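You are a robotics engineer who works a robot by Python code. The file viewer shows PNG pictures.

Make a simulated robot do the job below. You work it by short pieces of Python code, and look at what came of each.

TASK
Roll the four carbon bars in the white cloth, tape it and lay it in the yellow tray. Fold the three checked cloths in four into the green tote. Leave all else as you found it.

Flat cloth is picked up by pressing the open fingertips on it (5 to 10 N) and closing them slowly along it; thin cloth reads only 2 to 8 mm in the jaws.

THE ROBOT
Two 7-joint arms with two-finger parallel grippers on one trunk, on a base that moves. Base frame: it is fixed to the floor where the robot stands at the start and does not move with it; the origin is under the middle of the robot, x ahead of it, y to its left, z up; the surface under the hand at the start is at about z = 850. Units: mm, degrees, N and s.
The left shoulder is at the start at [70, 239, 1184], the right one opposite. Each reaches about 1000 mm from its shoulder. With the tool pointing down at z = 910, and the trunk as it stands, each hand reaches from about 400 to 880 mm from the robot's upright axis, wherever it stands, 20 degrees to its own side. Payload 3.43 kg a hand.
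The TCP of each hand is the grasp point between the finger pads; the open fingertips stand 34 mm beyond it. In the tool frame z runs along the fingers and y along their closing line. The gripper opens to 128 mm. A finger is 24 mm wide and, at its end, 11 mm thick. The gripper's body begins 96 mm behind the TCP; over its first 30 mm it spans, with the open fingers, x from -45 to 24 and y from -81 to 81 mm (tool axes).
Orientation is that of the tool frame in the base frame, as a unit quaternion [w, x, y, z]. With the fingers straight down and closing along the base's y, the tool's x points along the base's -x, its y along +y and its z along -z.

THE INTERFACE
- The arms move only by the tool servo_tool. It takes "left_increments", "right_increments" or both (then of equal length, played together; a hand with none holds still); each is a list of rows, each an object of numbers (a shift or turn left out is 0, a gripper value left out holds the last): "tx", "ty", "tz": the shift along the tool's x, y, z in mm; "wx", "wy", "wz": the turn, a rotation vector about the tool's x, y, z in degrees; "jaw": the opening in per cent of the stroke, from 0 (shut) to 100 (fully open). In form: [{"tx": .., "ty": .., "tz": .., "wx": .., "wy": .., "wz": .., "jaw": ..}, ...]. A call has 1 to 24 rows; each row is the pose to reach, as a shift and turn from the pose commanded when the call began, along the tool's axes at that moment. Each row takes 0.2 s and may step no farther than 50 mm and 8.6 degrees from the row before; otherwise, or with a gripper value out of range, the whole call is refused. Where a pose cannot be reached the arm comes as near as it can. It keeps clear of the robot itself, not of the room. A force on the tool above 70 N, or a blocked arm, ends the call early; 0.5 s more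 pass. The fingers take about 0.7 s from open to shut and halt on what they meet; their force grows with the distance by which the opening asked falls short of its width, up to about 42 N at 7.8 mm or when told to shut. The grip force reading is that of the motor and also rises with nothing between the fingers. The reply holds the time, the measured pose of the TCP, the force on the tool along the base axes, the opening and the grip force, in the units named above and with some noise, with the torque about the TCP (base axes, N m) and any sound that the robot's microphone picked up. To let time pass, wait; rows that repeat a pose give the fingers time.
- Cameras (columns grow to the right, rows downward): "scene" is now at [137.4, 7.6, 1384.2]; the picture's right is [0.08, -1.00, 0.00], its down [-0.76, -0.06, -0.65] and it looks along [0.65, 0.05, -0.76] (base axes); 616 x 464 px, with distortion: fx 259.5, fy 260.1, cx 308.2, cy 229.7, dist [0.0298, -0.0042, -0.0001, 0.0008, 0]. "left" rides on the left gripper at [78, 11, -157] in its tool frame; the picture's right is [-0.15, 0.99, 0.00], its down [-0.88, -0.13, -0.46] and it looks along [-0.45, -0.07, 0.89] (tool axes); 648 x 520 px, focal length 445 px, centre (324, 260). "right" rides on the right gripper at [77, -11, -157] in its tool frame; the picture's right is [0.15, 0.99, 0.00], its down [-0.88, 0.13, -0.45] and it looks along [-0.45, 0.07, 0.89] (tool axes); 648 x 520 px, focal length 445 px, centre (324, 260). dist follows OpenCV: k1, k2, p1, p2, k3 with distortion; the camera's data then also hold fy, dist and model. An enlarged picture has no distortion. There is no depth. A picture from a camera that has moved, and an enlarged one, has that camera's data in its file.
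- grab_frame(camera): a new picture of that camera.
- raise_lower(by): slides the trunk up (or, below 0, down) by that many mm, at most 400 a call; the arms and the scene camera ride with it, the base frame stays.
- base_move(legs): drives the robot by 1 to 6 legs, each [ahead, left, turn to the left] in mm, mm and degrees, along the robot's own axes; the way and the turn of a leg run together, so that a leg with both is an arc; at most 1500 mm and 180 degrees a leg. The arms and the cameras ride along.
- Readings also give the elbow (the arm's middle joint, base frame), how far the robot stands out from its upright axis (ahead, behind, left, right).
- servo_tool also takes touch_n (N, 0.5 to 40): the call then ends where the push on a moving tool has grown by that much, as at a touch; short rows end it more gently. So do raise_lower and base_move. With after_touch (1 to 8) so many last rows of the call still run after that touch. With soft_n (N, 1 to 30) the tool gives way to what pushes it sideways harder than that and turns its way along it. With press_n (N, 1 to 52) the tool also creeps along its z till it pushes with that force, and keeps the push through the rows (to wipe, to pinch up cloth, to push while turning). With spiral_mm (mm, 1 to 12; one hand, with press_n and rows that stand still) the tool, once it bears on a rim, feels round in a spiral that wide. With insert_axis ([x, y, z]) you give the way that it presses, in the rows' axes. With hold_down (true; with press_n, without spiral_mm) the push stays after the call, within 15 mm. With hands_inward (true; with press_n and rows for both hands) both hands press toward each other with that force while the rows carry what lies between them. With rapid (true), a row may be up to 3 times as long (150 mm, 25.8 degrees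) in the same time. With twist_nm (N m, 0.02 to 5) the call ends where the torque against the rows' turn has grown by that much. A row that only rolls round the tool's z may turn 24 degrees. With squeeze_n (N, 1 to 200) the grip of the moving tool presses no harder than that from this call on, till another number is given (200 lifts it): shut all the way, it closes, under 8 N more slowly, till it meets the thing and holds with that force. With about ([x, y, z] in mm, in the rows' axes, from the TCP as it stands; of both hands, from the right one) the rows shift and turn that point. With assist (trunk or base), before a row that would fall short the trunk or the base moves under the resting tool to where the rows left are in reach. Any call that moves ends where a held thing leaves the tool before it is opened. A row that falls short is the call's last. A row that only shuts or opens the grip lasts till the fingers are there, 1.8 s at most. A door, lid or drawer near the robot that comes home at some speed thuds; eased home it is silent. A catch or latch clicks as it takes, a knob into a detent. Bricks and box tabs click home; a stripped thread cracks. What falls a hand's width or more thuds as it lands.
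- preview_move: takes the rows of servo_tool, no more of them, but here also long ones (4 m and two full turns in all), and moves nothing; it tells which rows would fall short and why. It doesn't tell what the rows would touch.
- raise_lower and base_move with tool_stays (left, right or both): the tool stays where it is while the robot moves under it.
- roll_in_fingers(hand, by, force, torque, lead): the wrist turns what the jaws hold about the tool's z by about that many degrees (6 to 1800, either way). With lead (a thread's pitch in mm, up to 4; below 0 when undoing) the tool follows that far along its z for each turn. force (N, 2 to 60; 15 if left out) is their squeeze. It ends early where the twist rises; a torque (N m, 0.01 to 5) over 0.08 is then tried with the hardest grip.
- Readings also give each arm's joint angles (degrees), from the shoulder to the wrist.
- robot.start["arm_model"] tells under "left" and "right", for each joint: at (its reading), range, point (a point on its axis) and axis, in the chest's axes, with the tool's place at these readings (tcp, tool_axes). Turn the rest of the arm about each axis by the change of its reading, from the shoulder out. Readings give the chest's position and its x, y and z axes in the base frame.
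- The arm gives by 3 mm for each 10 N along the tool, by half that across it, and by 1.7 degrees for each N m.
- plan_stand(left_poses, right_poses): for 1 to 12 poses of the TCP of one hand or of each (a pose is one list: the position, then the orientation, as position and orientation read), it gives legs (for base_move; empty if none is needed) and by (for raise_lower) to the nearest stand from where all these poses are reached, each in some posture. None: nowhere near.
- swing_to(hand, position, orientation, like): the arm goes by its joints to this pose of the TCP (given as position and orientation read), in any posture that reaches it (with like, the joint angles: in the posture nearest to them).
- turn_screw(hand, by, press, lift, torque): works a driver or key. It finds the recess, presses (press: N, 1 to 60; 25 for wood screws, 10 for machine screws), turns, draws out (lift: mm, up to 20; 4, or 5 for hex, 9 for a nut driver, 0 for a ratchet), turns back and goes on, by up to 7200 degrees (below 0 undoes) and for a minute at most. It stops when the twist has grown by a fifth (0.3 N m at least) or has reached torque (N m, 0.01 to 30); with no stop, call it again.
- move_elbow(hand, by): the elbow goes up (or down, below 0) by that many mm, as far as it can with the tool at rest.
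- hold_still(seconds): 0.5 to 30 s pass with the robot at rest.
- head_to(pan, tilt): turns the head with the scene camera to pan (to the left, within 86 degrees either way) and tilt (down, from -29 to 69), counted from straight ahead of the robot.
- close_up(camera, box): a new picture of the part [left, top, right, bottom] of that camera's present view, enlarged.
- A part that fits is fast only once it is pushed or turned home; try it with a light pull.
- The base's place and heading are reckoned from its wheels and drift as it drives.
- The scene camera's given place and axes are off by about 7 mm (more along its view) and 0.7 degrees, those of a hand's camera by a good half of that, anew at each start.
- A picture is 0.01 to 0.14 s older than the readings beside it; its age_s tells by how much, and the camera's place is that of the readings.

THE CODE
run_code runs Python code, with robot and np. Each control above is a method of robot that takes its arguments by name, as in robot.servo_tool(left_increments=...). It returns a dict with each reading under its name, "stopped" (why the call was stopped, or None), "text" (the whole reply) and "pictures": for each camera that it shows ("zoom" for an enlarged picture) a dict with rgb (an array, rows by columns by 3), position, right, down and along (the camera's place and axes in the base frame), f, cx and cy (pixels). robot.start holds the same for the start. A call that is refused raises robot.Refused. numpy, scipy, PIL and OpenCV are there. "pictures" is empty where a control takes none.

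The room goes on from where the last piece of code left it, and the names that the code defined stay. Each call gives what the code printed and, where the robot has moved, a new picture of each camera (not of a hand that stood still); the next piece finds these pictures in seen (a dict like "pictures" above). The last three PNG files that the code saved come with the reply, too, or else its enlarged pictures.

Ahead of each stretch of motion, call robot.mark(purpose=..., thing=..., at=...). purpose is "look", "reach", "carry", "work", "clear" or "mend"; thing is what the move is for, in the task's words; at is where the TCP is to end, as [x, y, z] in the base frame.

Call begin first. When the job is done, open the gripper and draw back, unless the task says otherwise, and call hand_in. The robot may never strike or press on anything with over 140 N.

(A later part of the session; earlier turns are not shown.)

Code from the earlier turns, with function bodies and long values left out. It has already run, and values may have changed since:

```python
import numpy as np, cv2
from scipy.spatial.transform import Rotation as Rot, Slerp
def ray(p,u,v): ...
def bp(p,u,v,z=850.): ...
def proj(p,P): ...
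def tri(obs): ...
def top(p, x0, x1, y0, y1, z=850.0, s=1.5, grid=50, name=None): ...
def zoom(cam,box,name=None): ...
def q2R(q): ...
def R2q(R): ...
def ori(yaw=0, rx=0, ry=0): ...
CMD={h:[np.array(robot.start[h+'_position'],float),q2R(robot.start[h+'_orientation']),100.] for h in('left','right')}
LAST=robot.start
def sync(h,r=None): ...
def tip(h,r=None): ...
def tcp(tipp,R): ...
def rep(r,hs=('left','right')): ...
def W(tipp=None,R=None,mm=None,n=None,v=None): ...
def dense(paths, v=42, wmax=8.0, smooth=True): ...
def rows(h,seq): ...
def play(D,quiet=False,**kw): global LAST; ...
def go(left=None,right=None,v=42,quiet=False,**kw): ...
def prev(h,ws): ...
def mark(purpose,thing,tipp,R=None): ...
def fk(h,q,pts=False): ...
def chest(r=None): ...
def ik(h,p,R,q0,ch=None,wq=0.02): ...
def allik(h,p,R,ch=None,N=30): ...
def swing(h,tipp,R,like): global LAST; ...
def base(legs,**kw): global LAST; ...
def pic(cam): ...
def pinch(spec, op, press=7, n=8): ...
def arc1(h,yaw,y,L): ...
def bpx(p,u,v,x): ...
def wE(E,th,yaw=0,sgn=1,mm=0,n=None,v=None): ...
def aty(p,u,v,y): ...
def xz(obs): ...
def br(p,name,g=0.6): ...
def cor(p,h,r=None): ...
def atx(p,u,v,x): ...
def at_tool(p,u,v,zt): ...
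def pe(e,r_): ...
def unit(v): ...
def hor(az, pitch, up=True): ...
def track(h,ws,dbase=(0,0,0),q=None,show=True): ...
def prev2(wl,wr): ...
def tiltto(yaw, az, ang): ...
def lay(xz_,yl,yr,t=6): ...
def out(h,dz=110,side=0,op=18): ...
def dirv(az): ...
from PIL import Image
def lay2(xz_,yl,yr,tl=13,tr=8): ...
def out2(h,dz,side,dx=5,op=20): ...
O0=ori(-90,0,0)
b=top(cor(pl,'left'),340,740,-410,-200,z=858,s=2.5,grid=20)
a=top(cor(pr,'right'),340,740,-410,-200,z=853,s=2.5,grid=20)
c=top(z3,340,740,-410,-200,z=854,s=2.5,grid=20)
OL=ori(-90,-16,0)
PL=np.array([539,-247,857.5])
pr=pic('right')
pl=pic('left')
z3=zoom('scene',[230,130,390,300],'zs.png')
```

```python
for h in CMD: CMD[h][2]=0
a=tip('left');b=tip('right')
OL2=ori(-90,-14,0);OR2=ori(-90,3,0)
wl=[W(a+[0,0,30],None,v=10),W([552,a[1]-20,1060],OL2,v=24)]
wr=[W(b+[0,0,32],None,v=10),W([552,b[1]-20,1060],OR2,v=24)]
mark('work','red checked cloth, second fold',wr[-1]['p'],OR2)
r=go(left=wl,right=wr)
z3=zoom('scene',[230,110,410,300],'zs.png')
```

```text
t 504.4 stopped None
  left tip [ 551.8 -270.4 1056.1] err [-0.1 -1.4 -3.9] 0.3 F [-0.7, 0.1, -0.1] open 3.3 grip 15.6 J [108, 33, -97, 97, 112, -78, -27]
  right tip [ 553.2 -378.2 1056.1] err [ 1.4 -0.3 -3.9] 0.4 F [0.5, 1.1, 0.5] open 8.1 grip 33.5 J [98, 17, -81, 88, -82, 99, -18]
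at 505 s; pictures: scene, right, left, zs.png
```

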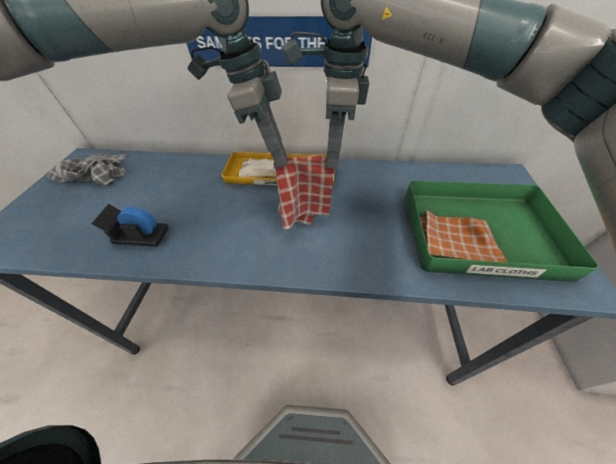

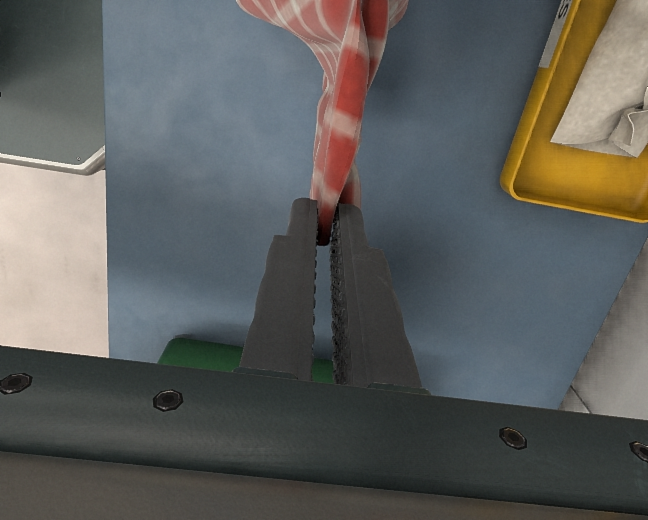

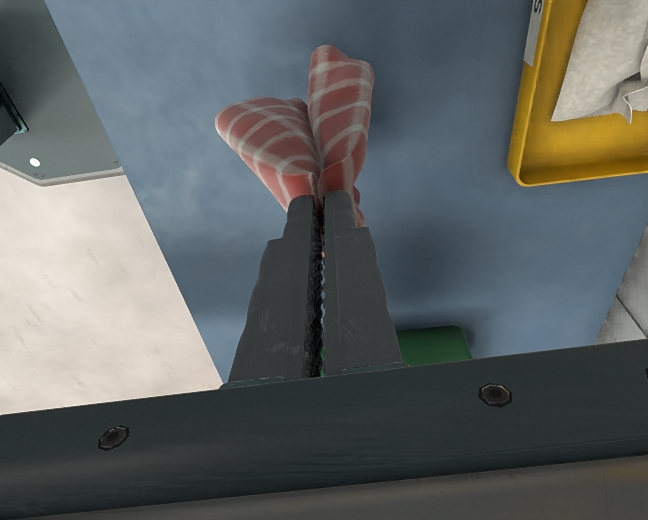

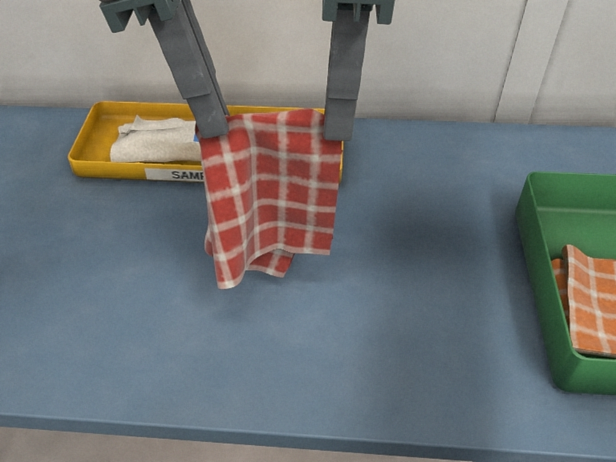

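```python
z3=zoom('scene',[262,145,352,240],'zs.png');z1=zoom('right',[220,0,440,260],'zr.png');z2=zoom('left',[200,20,420,260],'zl.png')
```

```text
at 505 s; pictures: zs.png, zr.png, zl.png
```

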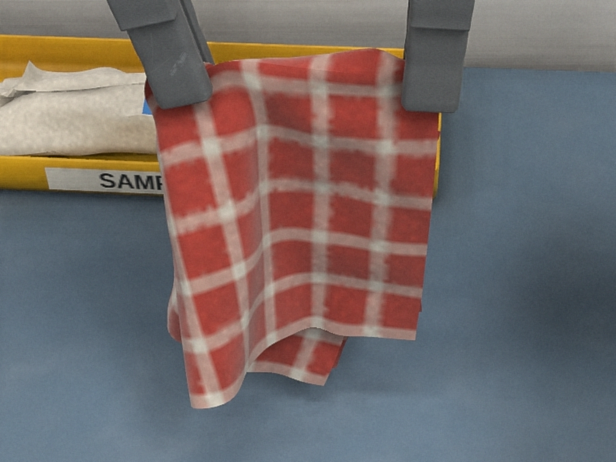

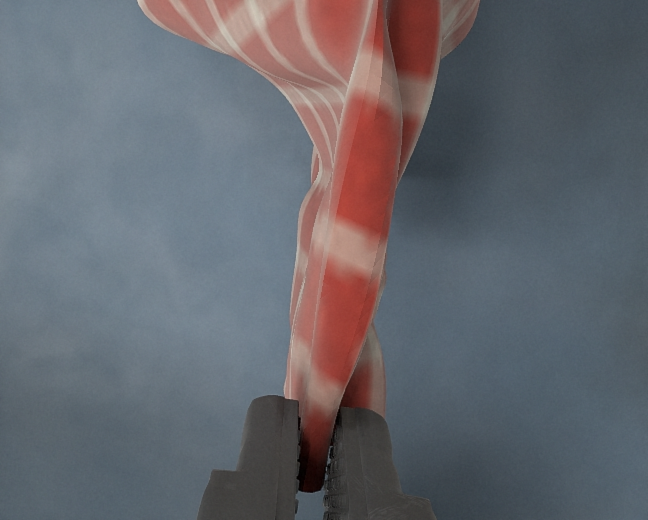

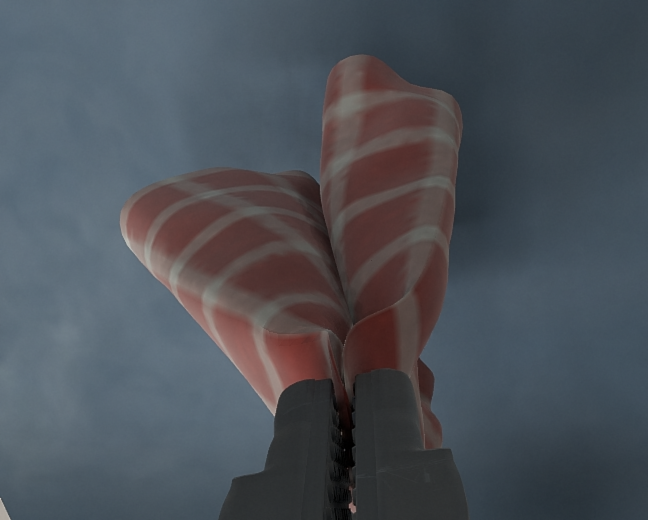

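```python
T=tip('right');TL=tip('left')
for n,uv in [('inner corner',(323,386)),('inner edge',(346,340)),('outer corner',(415,340)),('flare',(193,408))]:
    print(n)
    for x in (500,520,540,555,570):
        X=np.array(atx(z3,*uv,x)).ravel();print('   ',X.round(0),round(np.linalg.norm(X-T)),round(np.linalg.norm(X-TL)))
print(tri([(z3,205,408),(cor(z2,'left'),122,215)]))
```

```text
inner corner
    [ 500. -330.  911.] 162 165
    [ 520. -329.  889.] 178 180
    [ 540. -327.  866.] 197 199
    [ 555. -326.  849.] 214 215
    [ 570. -326.  832.] 231 232
inner edge
    [ 500. -341.  946.] 128 141
    [ 520. -340.  925.] 141 152
    [ 540. -339.  904.] 158 168
    [ 555. -339.  888.] 173 182
    [ 570. -338.  872.] 189 197
outer corner
    [ 500. -374.  948.] 120 158
    [ 520. -375.  927.] 133 169
    [ 540. -376.  907.] 150 183
    [ 555. -377.  891.] 165 196
    [ 570. -377.  875.] 182 211
flare
    [ 500. -262.  889.] 211 176
    [ 520. -257.  865.] 229 194
    [ 540. -253.  841.] 249 216
    [ 555. -250.  823.] 266 234
    [ 570. -246.  805.] 284 252
(array([ 479. , -272.6,  914.1]), [0.1, 0.1])
at 505 s; pictures: none, as the robot has not moved
```

```python
for h in CMD: sync(h);CMD[h][2]=0
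SP=float(np.linalg.norm(tip('left')-tip('right')));print(SP)
def pair(pl_,phi,ry=0,tl=14,tr=3,yaw=0,v=None):
    # left tip at pl_, the held line tipped by phi (right end lower), leaned forward by ry, turned by yaw
    Q=Rot.from_euler('z',yaw,degrees=True)*Rot.from_euler('y',ry,degrees=True)*Rot.from_euler('x',phi,degrees=True)
    pl_=np.array(pl_,float)
    return W(pl_,Q*ori(-90,-tl,0),v=v),W(pl_+Q.apply([0,-SP,0]),Q*ori(-90,tr,0),v=v)
P=[pair([580,-345,1110],14,-5),pair([610,-425,1150],28,-10)]
wl=[p[0] for p in P];wr=[p[1] for p in P]
if prev2(wl,wr):
    mark('carry','red checked cloth',wr[-1]['p'],wr[-1]['R'])
    r=go(left=wl,right=wr,v=28)
```

```text
107.80912139429407
every row is in reach
t 507.3 stopped None
  left tip [ 609.5 -426.7 1149.9] err [-0.6 -1.8 -0.1] 0.1 F [0.2, -1.7, -0.8] open 3.3 grip 15.3 J [119, -6, -104, 60, 108, -99, -27]
  right tip [ 618.8 -522.1 1099.9] err [-0.  -2.  -0.3] 0.2 F [1.2, 1.5, 0.3] open 8.1 grip 34.2 J [89, 42, -66, 91, -77, 83, -43]
at 507 s; pictures: scene, right, left
```

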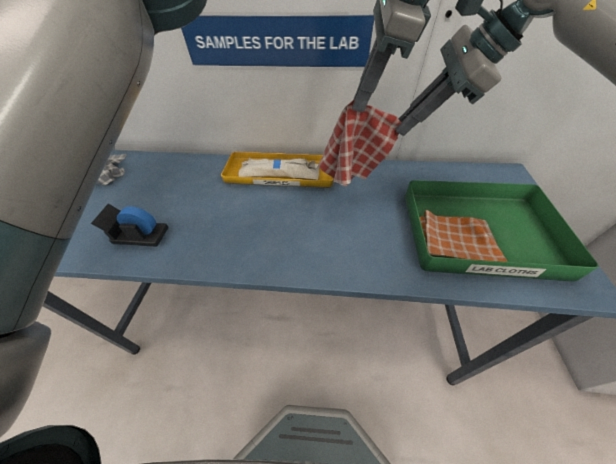

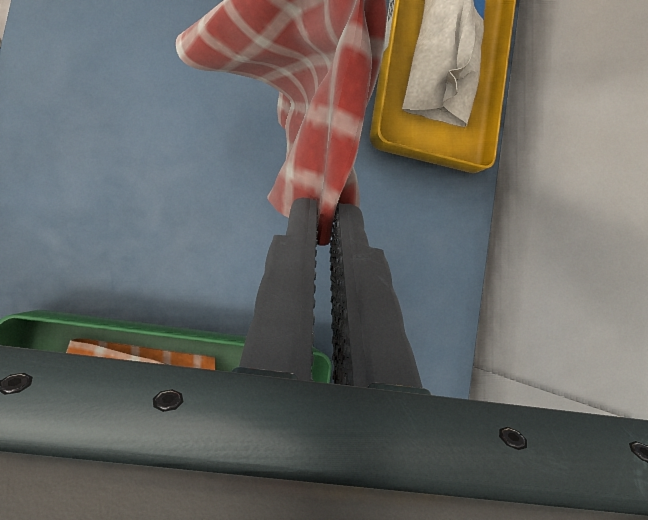

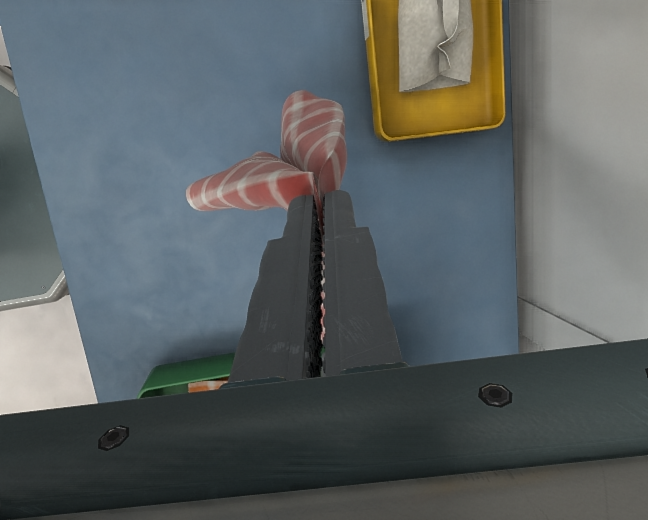

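```python
z3=zoom('scene',[300,70,440,215],'zs.png');z1=zoom('right',[160,0,480,300],'zr.png');z2=zoom('left',[160,20,480,340],'zl.png')
print(LAST['left_opening'],LAST['right_opening'])
```

```text
3.3 8.1
at 509 s; pictures: zs.png, zr.png, zl.png
```

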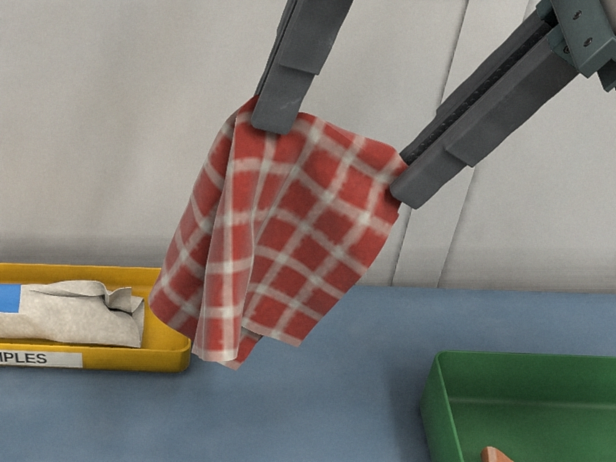

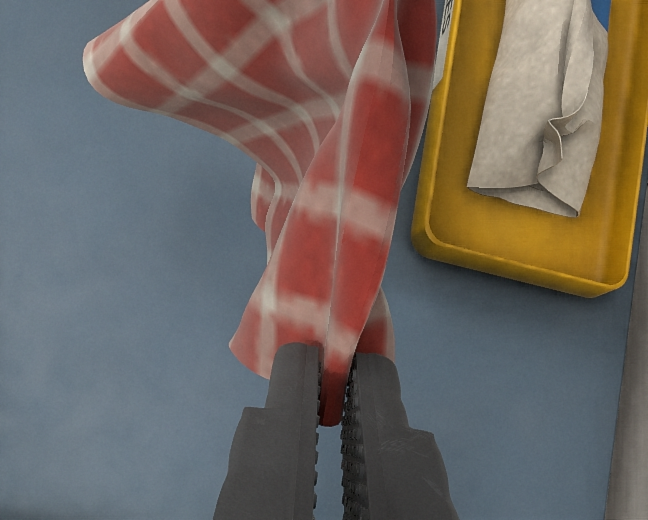

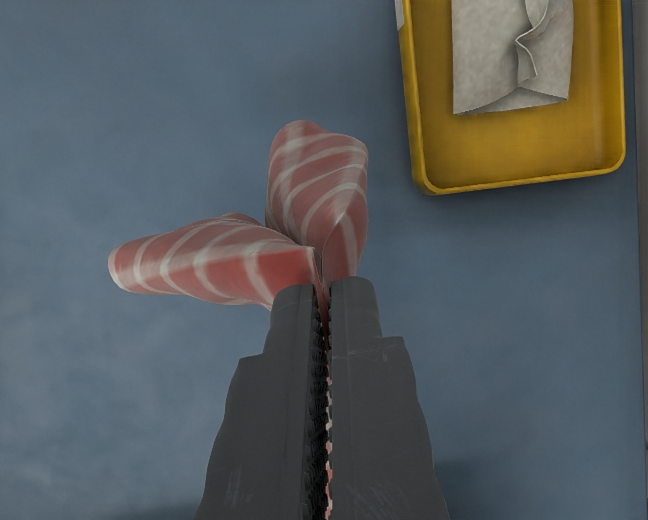

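```python
P=[pair([620,-445,1130],6,-8),pair([628,-465,1108],-14,-8)]
wl=[p[0] for p in P];wr=[p[1] for p in P]
if prev2(wl,wr):
    mark('carry','red checked cloth',wr[-1]['p'],wr[-1]['R'])
    r=go(left=wl,right=wr,v=28)
```

```text
every row is in reach
t 511.3 stopped None
  left tip [ 627.4 -465.6 1107.3] err [-0.6 -0.9 -0.6] 0.6 F [-1.3, 1.7, 0.8] open 3.3 grip 15.1 J [106, 14, -91, 78, 110, -67, -29]
  right tip [ 623.6 -568.7 1133.6] err [-0.7  0.8 -0.2] 0.1 F [0.1, -0.3, 0.5] open 8.1 grip 33.5 J [111, 28, -91, 84, -86, 105, -35]
at 511 s; pictures: scene, right, left
```

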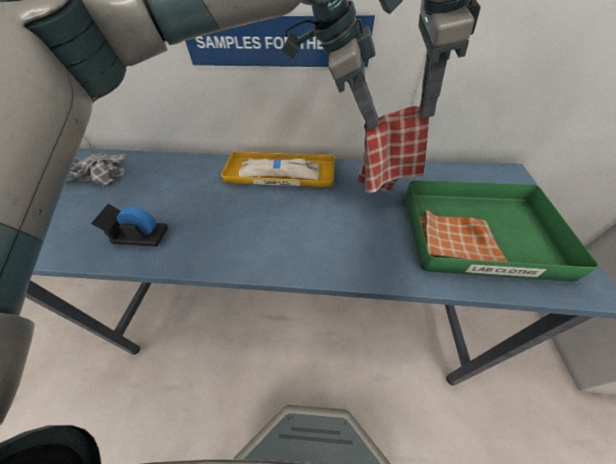

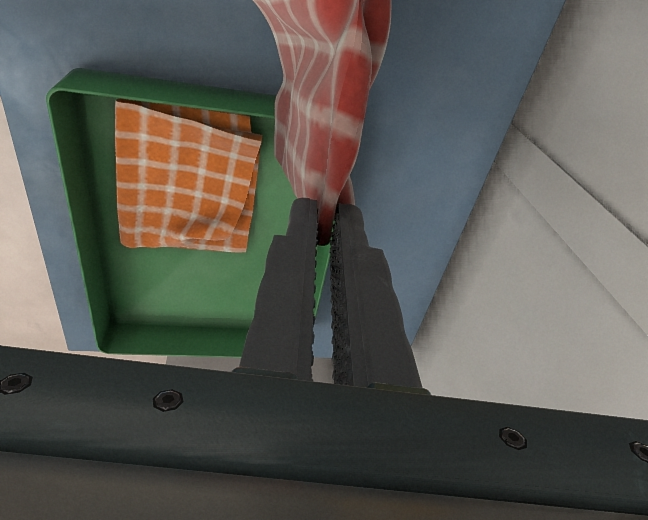

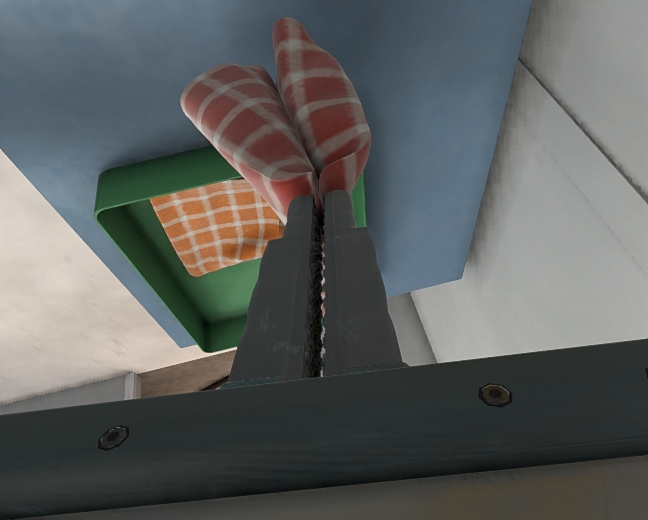

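```python
z3=zoom('scene',[330,80,470,225],'zs.png');z1=zoom('right',[160,0,480,300],'zr.png');z2=zoom('left',[160,0,480,320],'zl.png')
print(LAST['left_opening'],LAST['right_opening'])
```

```text
3.3 8.1
at 513 s; pictures: zs.png, zr.png, zl.png
```

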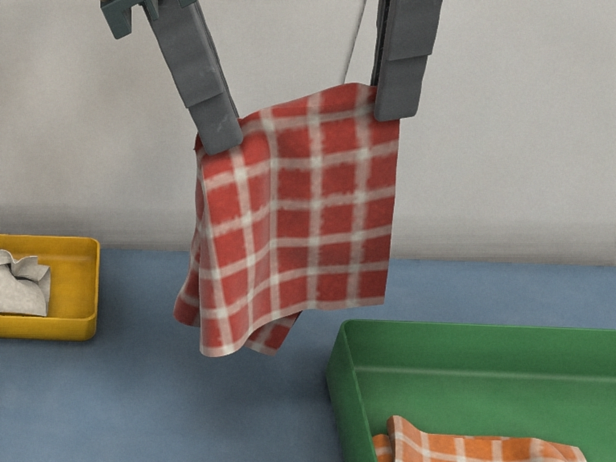

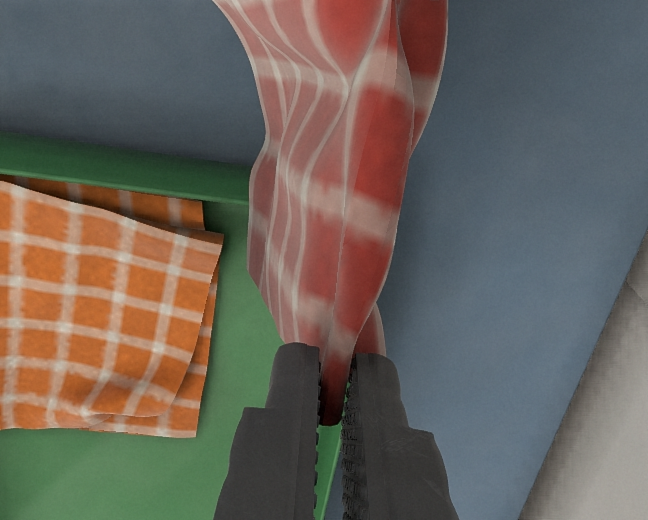

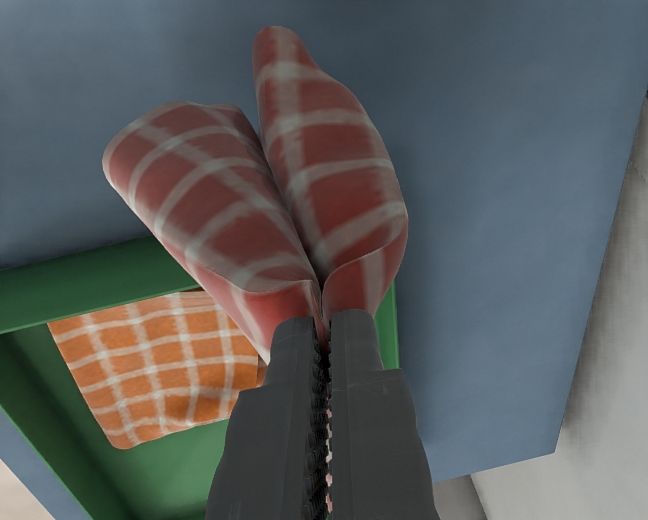

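```python
T=tip('right');TL=tip('left');print(T,TL)
for n,uv in [('inner corner',(275,355)),('inner edge',(302,312)),('outer corner',(384,304)),('right tip',(397,120))]:
    print(n)
    for x in (590,605,620,635,650):
        X=np.array(atx(z3,*uv,x)).ravel();print('   ',X.round(0),round(np.linalg.norm(X-T)),round(np.linalg.norm(X-TL)))
print(tri([(z3,384,304),(cor(z1,'right'),249,271)]))
```

```text
[ 623.63517297 -568.73355966 1133.63756691] [ 627.4445775  -465.64272767 1107.26461686]
inner corner
    [ 590. -526.  950.] 192 173
    [ 605. -531.  937.] 202 184
    [ 620. -535.  924.] 213 197
    [ 635. -540.  911.] 225 210
    [ 650. -545.  898.] 238 225
inner edge
    [ 590. -536.  993.] 149 139
    [ 605. -541.  981.] 156 149
    [ 620. -546.  969.] 166 160
    [ 635. -551.  958.] 177 172
    [ 650. -556.  946.] 190 186
outer corner
    [ 590. -593. 1003.] 137 168
    [ 605. -599.  992.] 146 178
    [ 620. -606.  981.] 158 189
    [ 635. -613.  969.] 171 202
    [ 650. -620.  958.] 185 216
right tip
    [ 590. -555. 1142.] 37 103
    [ 605. -561. 1134.] 20 101
    [ 620. -566. 1127.] 8 103
    [ 635. -572. 1120.] 18 108
    [ 650. -578. 1113.] 35 115
(array([ 611.1, -603.8,  988. ]), [1.6, 1.6])
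at 513 s; pictures: none, as the robot has not moved
```

```python
P=[pair([600,-385,1175],-6,-4),pair([572,-300,1240],0,0)]
wl=[p[0] for p in P];wr=[p[1] for p in P]
RLo=wl[-1]['R'];pL=wl[-1]['p']
HR=tiltto(-200,160,10)
wl+=[W(pL,RLo,30,n=2),W(pL+[-5,45,30],RLo,50),W([470,-205,1225],tiltto(-140,-50,28),60),W([432,-325,1150],hor(-20,36),70)]
wr+=[None,None,W([572,-408,1240],tiltto(-150,200,6)),W([572,-408,1240],HR)]
if prev2(wl,wr):
    mark('mend','red checked cloth, regrip at its two corners',wl[-1]['p'],wl[-1]['R'])
    r=go(left=wl,right=wr,v=34)
```

```text
left hand would fall short: row 6 (row 6: joint 4 at its end (1 is at the shoulder); short by 34.0 mm and 16.0 degrees; the last pose is in reach with the trunk moved by -100.0 mm; with assist the robot looks for a place from which the rows are in reach)
at 513 s; pictures: scene
```

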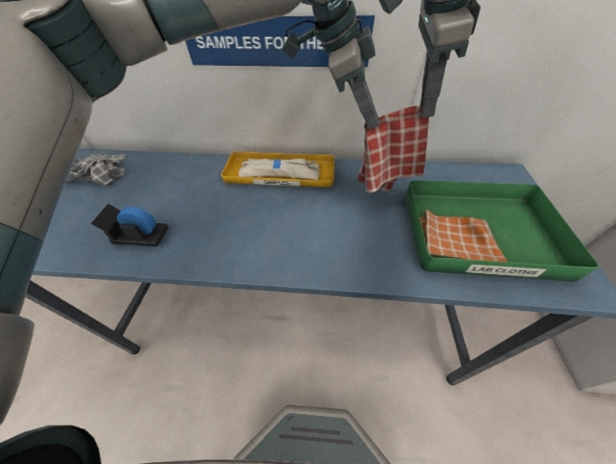

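```python
P=[pair([615,-420,1175],-6,-4),pair([598,-362,1240],0,0)]
wl=[p[0] for p in P];wr=[p[1] for p in P]
RLo=wl[-1]['R'];pL=wl[-1]['p']
HR=tiltto(-208,152,10)
wl+=[W(pL,RLo,30,n=2),W(pL+[-5,45,30],RLo,50),W([505,-270,1225],tiltto(-145,-55,28),60),W([470,-400,1150],hor(-28,36),70)]
wr+=[None,None,W([598,-470,1240],tiltto(-150,200,6)),W([598,-470,1240],HR)]
if prev2(wl,wr):
    mark('mend','red checked cloth, regrip at its two corners',wl[-1]['p'],wl[-1]['R'])
    r=go(left=wl,right=wr,v=34)
```

```text
every row is in reach
t 520.4 stopped None
  left tip [ 468.8 -400.3 1149.4] err [-1.2 -0.3 -0.6] 0.1 F [-1.1, 1.5, 0.5] open 69.2 grip 0.0 J [115, 24, -91, 140, 57, -80, -84]
  right tip [ 597.5 -470.1 1239.8] err [-0.6 -0.2 -0.2] 0.3 F [-0.4, -0.9, 0.6] open 3.0 grip 12.1 J [126, 13, -111, 55, -46, 104, 68]
at 520 s; pictures: scene, right, left
```

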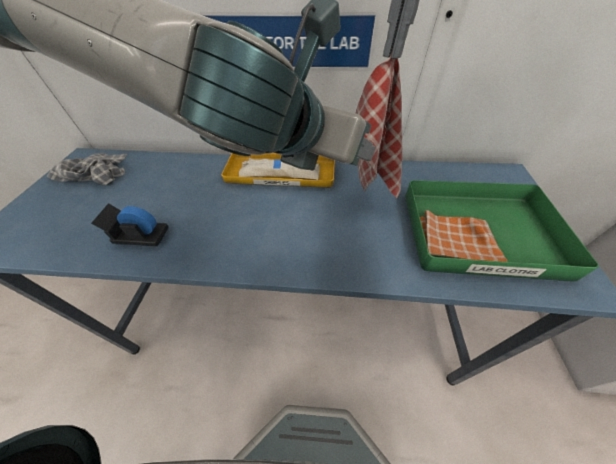

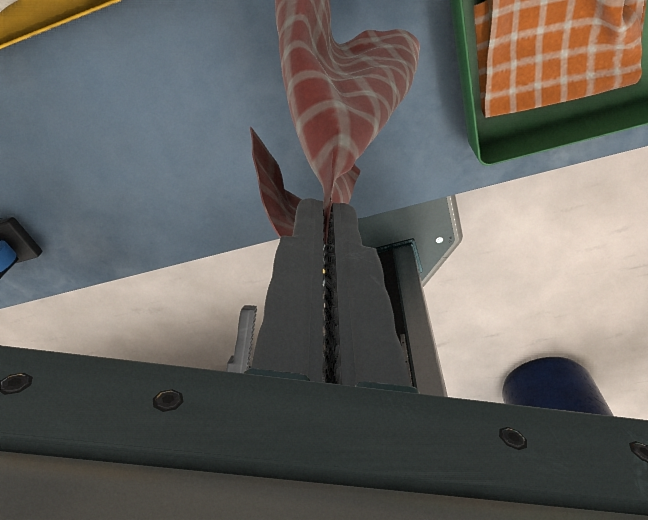

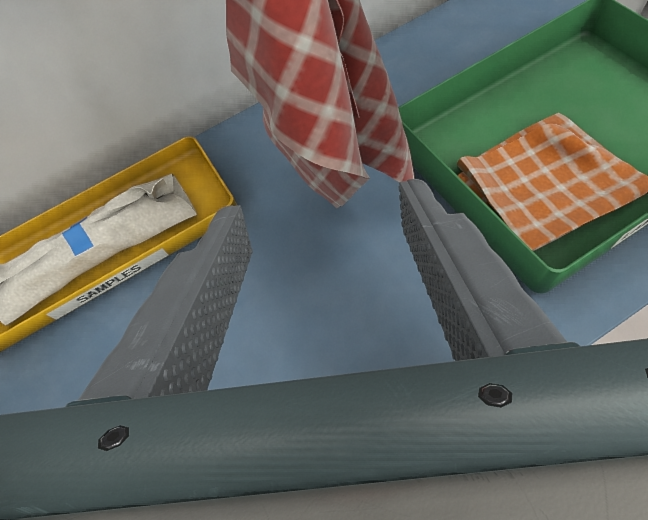

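```python
pl=pic('left');pr=pic('right');z3=zoom('scene',[290,10,450,200],'zs.png')
Image.fromarray(pl['rgb']).resize((1296,1040),Image.LANCZOS).save('l.png');z1=zoom('right',[160,20,480,340],'zr.png')
print(LAST['left_opening'],LAST['right_opening'])
```

```text
69.2 3.0
at 523 s; pictures: zs.png, l.png, zr.png
```

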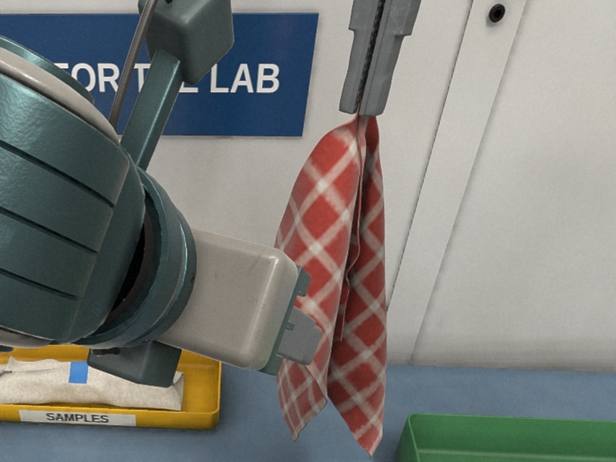

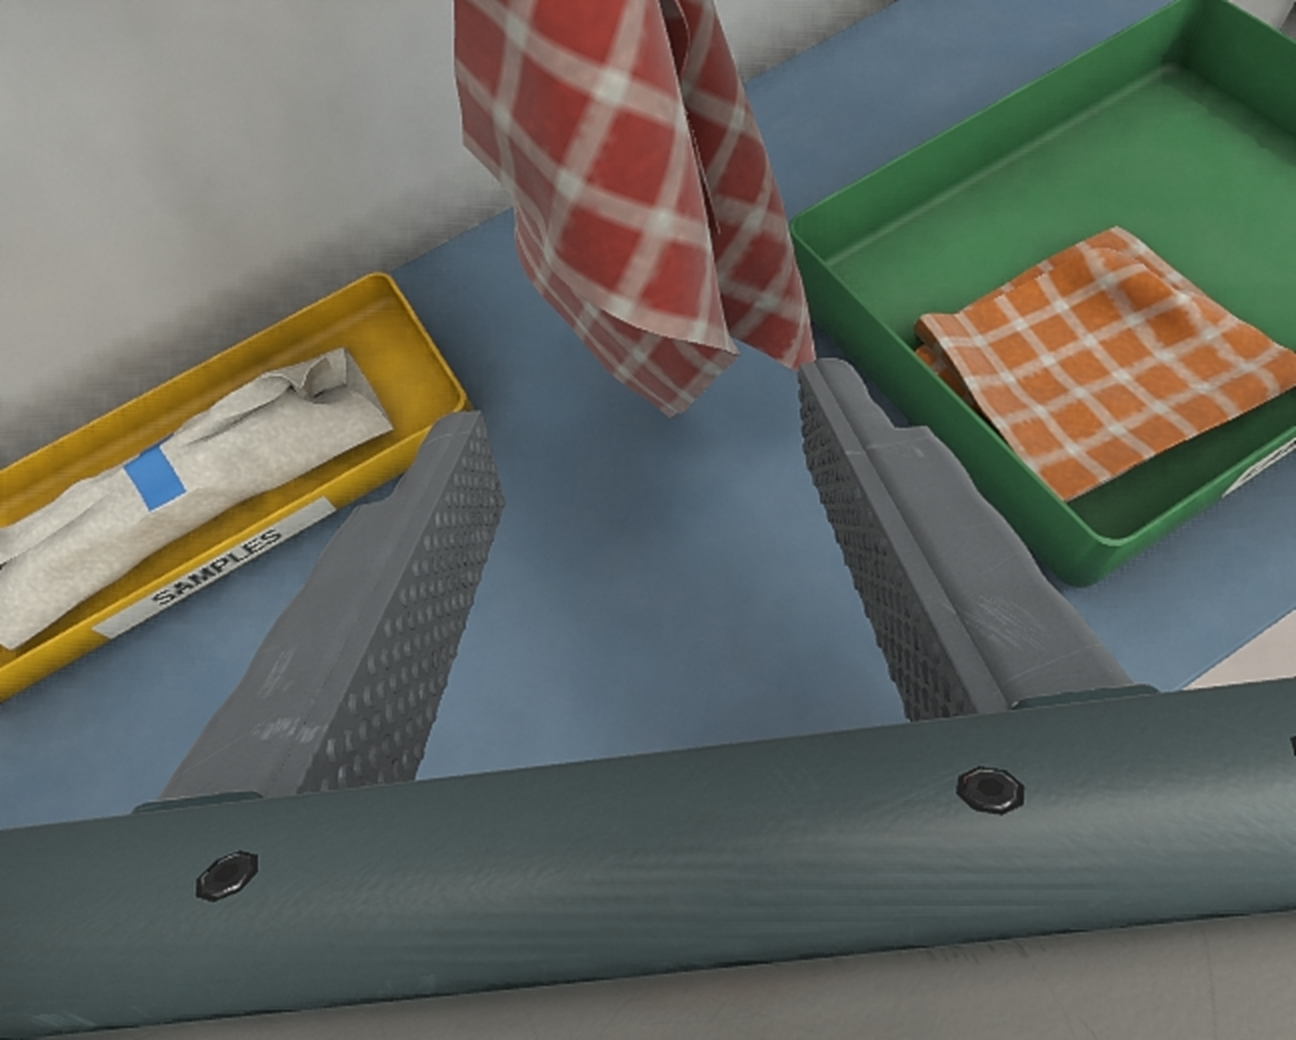

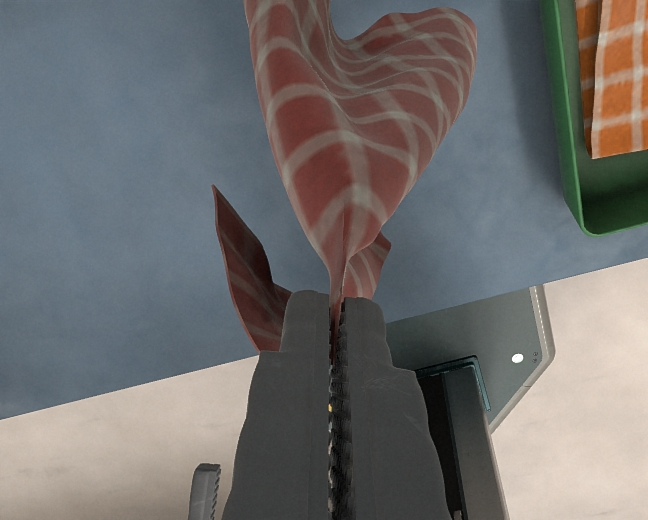

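```python
z2=zoom('left',[220,0,440,220],'zl.png');z3=zoom('scene',[350,55,420,205],'zs.png');z1=zoom('right',[230,100,410,260],'zr.png')
```

```text
at 524 s; pictures: zl.png, zs.png, zr.png
```

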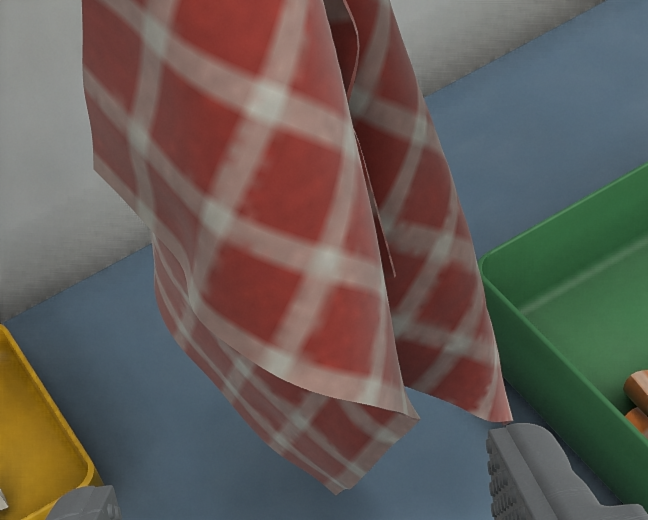

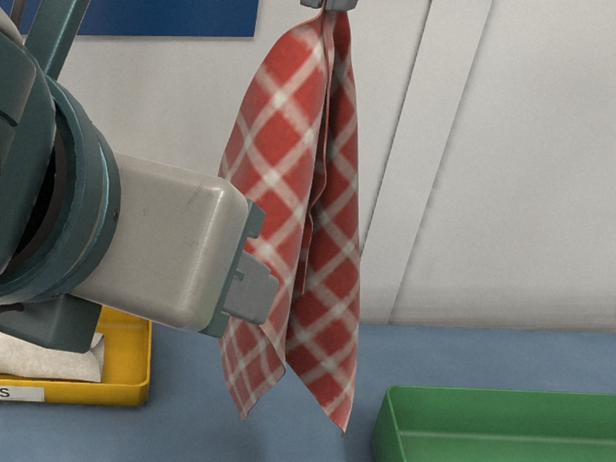

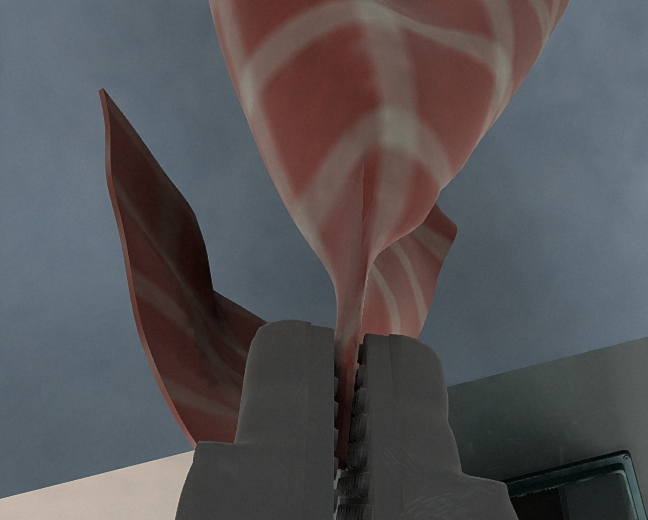

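```python
L2=cor(z2,'left');T=tip('right');RLc=q2R(LAST['left_orientation']);TL=tip('left')
pts={'A corner':((420,419),(285,370)),'B corner':((395,276),(303,294)),'B edge bulge':((358,50),(326,180)),'B edge meet':((350,110),(311,208)),'far corner L':((337,493),(243,420)),'far corner R':((512,421),(344,435)),'A kink':((406,414),(286,352))}
for n,(a,b) in pts.items():
    X,e=tri([(L2,*a),(z3,*b)]);print(n,X,e,round(np.linalg.norm(X-T)),RLc.inv().apply(X-TL).round(0))
print(tri([(L2,337,493),(cor(z1,'right'),102,90)]),tri([(L2,512,421),(cor(z1,'right'),457,232)]))
```

```text
A corner [ 544.8 -476.6 1033.7] [2.5, 2.5] 213 [-33.  32. 151.]
B corner [ 558.6 -479.3 1086.2] [2.6, 2.6] 159 [ 17.  28. 131.]
B edge bulge [ 559.3 -475.  1162.2] [1.1, 1.1] 87 [78. 24. 85.]
B edge meet [ 562.2 -471.9 1144.2] [2.6, 2.6] 102 [64. 19. 97.]
far corner L [ 590.4 -463.7  945.8] [1.6, 1.6] 294 [-84.  -1. 231.]
far corner R [ 571.2 -541.3  952.1] [1.7, 1.7] 298 [-67.  77. 243.]
A kink [ 539.1 -470.2 1051.6] [0.5, 0.5] 197 [-23.  29. 134.]
(array([ 569.7, -419.1, 1015.4]), [33.5, 33.5]) (array([ 522.6, -485.5, 1048.6]), [10.7, 10.7])
at 524 s; pictures: none, as the robot has not moved
```

```python
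o=np.array(L2['position']);d=ray(L2,406,414)[0]
R1=cor(z1,'right');pr=pic('right')
for s in range(200,380,15):
    X=o+d*s;print(s,X.round(0),round(np.linalg.norm(X-T)),RLc.inv().apply(X-TL).round(0),proj(z3,X[None]).round(0),proj(R1,X[None]).round(0))
# scale of the checks (29 mm) near corner A
def ang(a,b): return np.arccos(ray(L2,*a)[0]@ray(L2,*b)[0])
for a,b in [((325,260),(265,100)),((325,260),(215,217)),((325,260),(278,362)),((278,362),(370,392)),((265,100),(350,150))]:
    print(a,b,round(29/ang(a,b)))
```

```text
200 [ 467. -424. 1163.] 158 [17. 22. -0.] [[254. 257.]] [[340. 723.]]
215 [ 475. -429. 1151.] 157 [13. 23. 14.] [[258. 270.]] [[350. 663.]]
230 [ 483. -434. 1139.] 157 [ 8. 23. 29.] [[262. 282.]] [[359. 604.]]
245 [ 490. -439. 1127.] 158 [ 4. 24. 43.] [[265. 293.]] [[368. 547.]]
260 [ 498. -444. 1116.] 161 [-0. 25. 57.] [[269. 304.]] [[377. 491.]]
275 [ 506. -449. 1104.] 166 [-5. 25. 72.] [[272. 314.]] [[386. 436.]]
290 [ 513. -453. 1092.] 171 [-9. 26. 86.] [[275. 324.]] [[394. 382.]]
305 [ 521. -458. 1080.] 178 [-13.  27. 100.] [[278. 333.]] [[403. 330.]]
320 [ 529. -463. 1068.] 186 [-18.  28. 115.] [[281. 341.]] [[411. 279.]]
335 [ 536. -468. 1056.] 194 [-22.  28. 129.] [[284. 350.]] [[419. 229.]]
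350 [ 544. -473. 1044.] 203 [-26.  29. 143.] [[286. 357.]] [[427. 180.]]
365 [ 552. -478. 1032.] 213 [-31.  30. 158.] [[288. 365.]] [[435. 132.]]
(325, 260) (265, 100) 207
(325, 260) (215, 217) 278
(325, 260) (278, 362) 292
(278, 362) (370, 392) 324
(265, 100) (350, 150) 349
at 524 s; pictures: none, as the robot has not moved
```

```python
pl=pic('left');pr=pic('right')
z2=zoom('left',[250,90,430,230],'zl.png');z3=zoom('scene',[350,140,415,205],'zs.png');z1=zoom('right',[220,0,440,250],'zr.png')
for X in ([590.4,-463.7,945.8],[571.2,-541.3,952.1],[558.6,-479.3,1086.2],[539,-470,1052]):
    print(X,proj(cor(z1,'right'),np.array([X])).round(0),proj(cor(z2,'left'),np.array([X])).round(0),proj(z3,np.array([X])).round(0))
```

```text
[590.4, -463.7, 945.8] [[318. 160.]] [[303. 439.]] [[180. 365.]]
[571.2, -541.3, 952.1] [[487. 147.]] [[570. 330.]] [[411. 398.]]
[558.6, -479.3, 1086.2] [[376. 329.]] [[388. 116.]] [[321.  74.]]
[539, -470, 1052] [[367. 343.]] [[414. 312.]] [[272. 211.]]
at 524 s; pictures: zl.png, zs.png, zr.png
```

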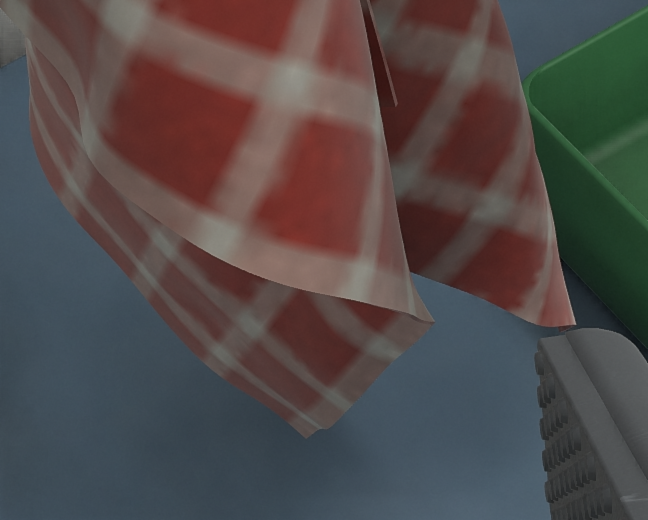

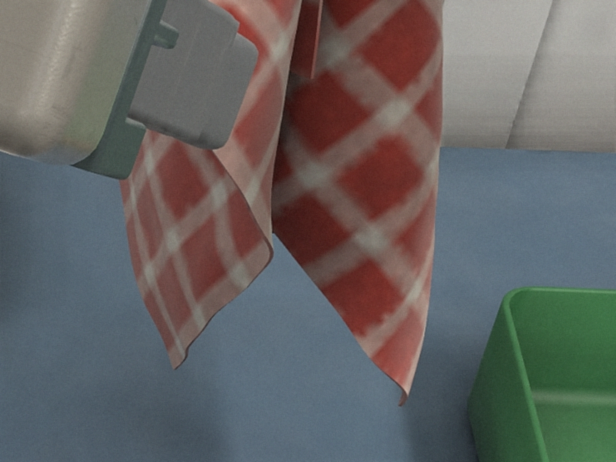

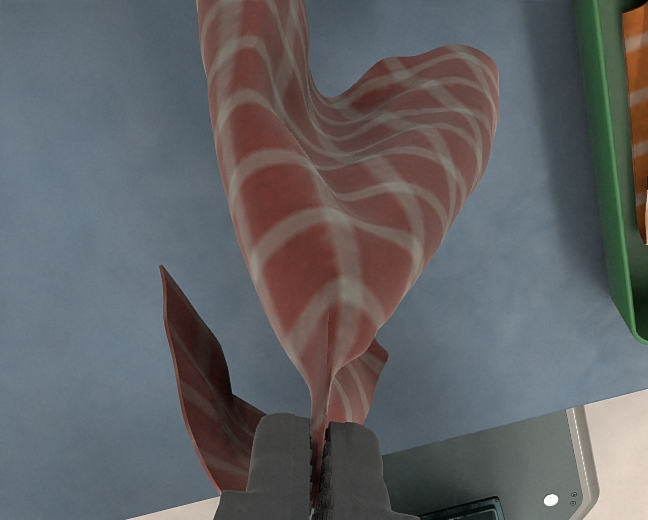

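```python
L_=cor(pl,'left');R1=cor(z1,'right')
A,e=tri([(L_,231.7,72),(R1,162,266)]);print('A',A,e,np.linalg.norm(A-T))
print('hem',tri([(L_,257,102),(R1,232,392)]),tri([(L_,250,92),(R1,220,335)]))
print('edge',tri([(L_,227.5,20),(R1,180,400)]))
for uv in [(220,335),(232,392),(265,413),(178,390),(215,490)]:
    print(uv,bp(R1,*uv,A[2]).round(0),bp(R1,*uv,A[2]-30).round(0),bp(R1,*uv,A[2]+50).round(0))
```

```text
A [ 617.8 -421.9 1121.2] [1.6, 1.6] 129.63335485554646
hem (array([ 572.6, -423.9, 1128.4]), [6.1, 6.1]) (array([ 590.9, -426.4, 1121.5]), [5.9, 5.9])
edge (array([ 593.2, -424.4, 1170.8]), [2.1, 2.1])
(220, 335) [ 589. -432. 1121.] [ 577. -424. 1091.] [ 608. -446. 1171.]
(232, 392) [ 567. -428. 1121.] [ 554. -419. 1091.] [ 590. -442. 1171.]
(265, 413) [ 556. -436. 1121.] [ 541. -428. 1091.] [ 581. -449. 1171.]
(178, 390) [ 574. -410. 1121.] [ 561. -399. 1091.] [ 596. -427. 1171.]
(215, 490) [ 531. -405. 1121.] [ 513. -394. 1091.] [ 560. -424. 1171.]
at 524 s; pictures: none, as the robot has not moved
```

```python
for h in CMD: pass
CMD['right'][2]=0
LG=hor(-28,32)
wr=[W([598,-470,1240],tiltto(-140,220,10)),W([598,-470,1240],tiltto(-71,289,10))]
wl=[W([468,-420,1165],hor(-28,34),50),W([480,-454,1178],LG,34)]
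if prev2(wl,wr):
    mark('mend','red checked cloth, turn a corner to the left hand',wl[-1]['p'],LG)
    r=go(left=wl,right=wr,v=30)
```

```text
every row is in reach
t 528.8 stopped None
  left tip [ 478.9 -454.  1177.1] err [-1.1 -0.1 -0.9] 0.3 F [-0.9, 1.7, 0.0] open 34.4 grip 0.0 J [116, 16, -90, 134, 54, -82, -82]
  right tip [ 597.3 -470.2 1240.2] err [-0.8 -0.2  0.2] 0.1 F [-0.3, -0.1, 1.0] open 3.0 grip 11.7 J [126, 13, -105, 67, -64, 104, -59]
at 529 s; pictures: scene, right, left
```

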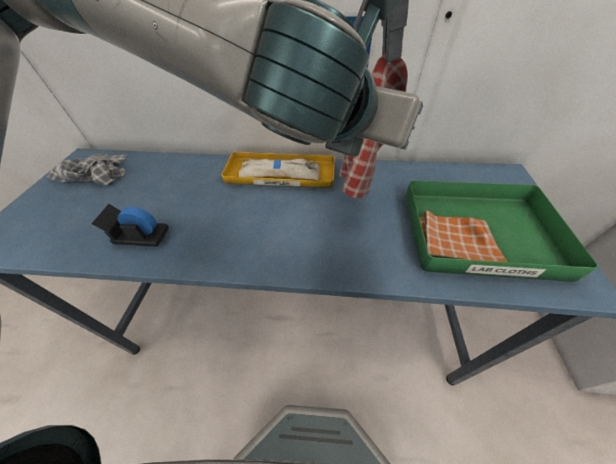

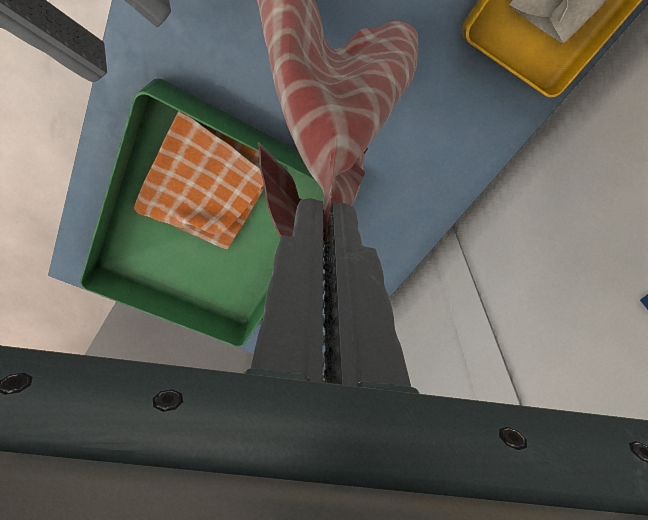

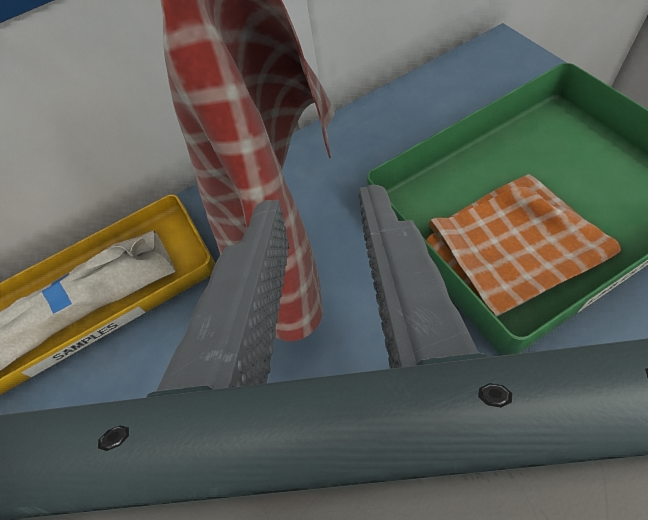

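```python
pl=pic('left');pr=pic('right');z3=zoom('scene',[320,40,450,210],'zs.png')
z2=zoom('left',[160,0,480,280],'zl.png');z1=zoom('right',[160,20,480,340],'zr.png')
```

```text
at 531 s; pictures: zs.png, zl.png, zr.png
```

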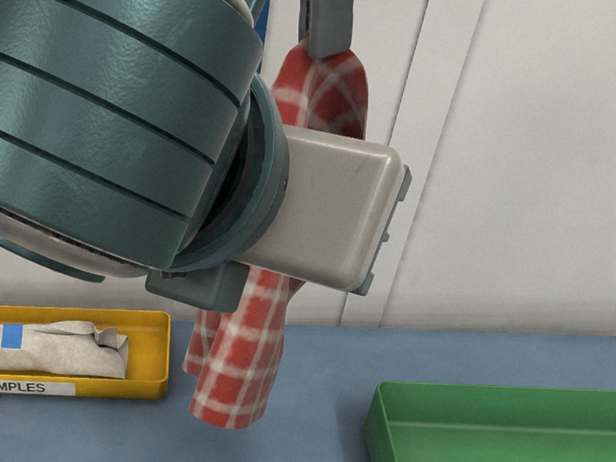

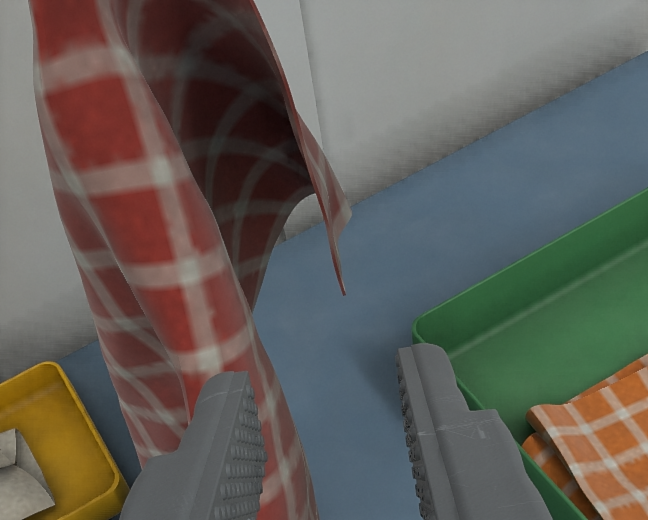

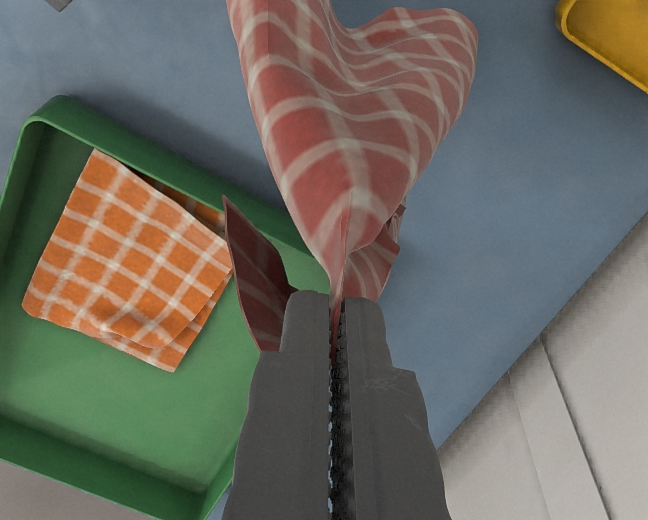

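```python
L2=cor(z2,'left');R1=cor(z1,'right');RLc=q2R(LAST['left_orientation']);TL=tip('left')
A,e=tri([(L2,344,295),(R1,223,196)]);lc=RLc.inv().apply(A-TL);print(A,e,lc)
F,e=tri([(cor(pl,'left'),361,186),(cor(pr,'right'),106,75)]);print('finger R',RLc.inv().apply(F-TL),e)
F,e=tri([(cor(pl,'left'),361,186),(cor(pr,'right'),104,43)]);print('finger R',RLc.inv().apply(F-TL),e)
F,e=tri([(cor(pl,'left'),279,201),(cor(pr,'right'),170,8)]);print('finger L',RLc.inv().apply(F-TL),e)
F,e=tri([(cor(pl,'left'),279,201),(cor(pr,'right'),158,26)]);print('finger L',RLc.inv().apply(F-TL),e)
print('hem',[RLc.inv().apply(tri([(L2,*a),(R1,*b)])[0]-TL).round(0) for a,b in [((350,212),(290,288)),((338,250),(272,250))]])
```

```text
[ 558.9 -501.9 1115.9] [1.0, 1.0] [ -2.52306625   5.2914941  111.34859554]
finger R [11.10112796 19.50248743  2.49695798] [0.8, 0.8]
finger R [ 9.8296329  13.74539039 -5.34773028] [7.5, 7.5]
finger L [  6.23496004 -22.74023879   4.9894449 ] [5.3, 5.3]
finger L [  9.64448674 -18.23649344   2.8677933 ] [0.6, 0.6]
hem [array([ 18.,  12., 165.]), array([  8.,   6., 146.])]
at 531 s; pictures: none, as the robot has not moved
```

```python
p0=CMD['left'][0]+CMD['left'][1].apply([0,0,34])
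G=p0+LG.apply([11,4.5,129]);print(G)
mark('reach','red checked cloth, corner',G,LG)
r=go(left=[W(p0+LG.apply([8,4.5,75]),LG,28,v=26),W(G,LG,26,v=14),W(n=1)])
z2=zoom('left',[220,100,420,330],'zl.png');z1=zoom('right',[180,80,380,280],'zr.png')
```

```text
[ 579.62705954 -512.06921243 1118.96894397]
t 533.6 stopped None
  left tip [ 578.1 -512.3 1117.8] err [-1.5 -0.3 -1.2] 0.6 F [-1.6, 1.7, 0.5] open 25.2 grip 0.0 J [108, 11, -97, 116, 44, -72, -89]
at 534 s; pictures: scene, left, zl.png, zr.png
```

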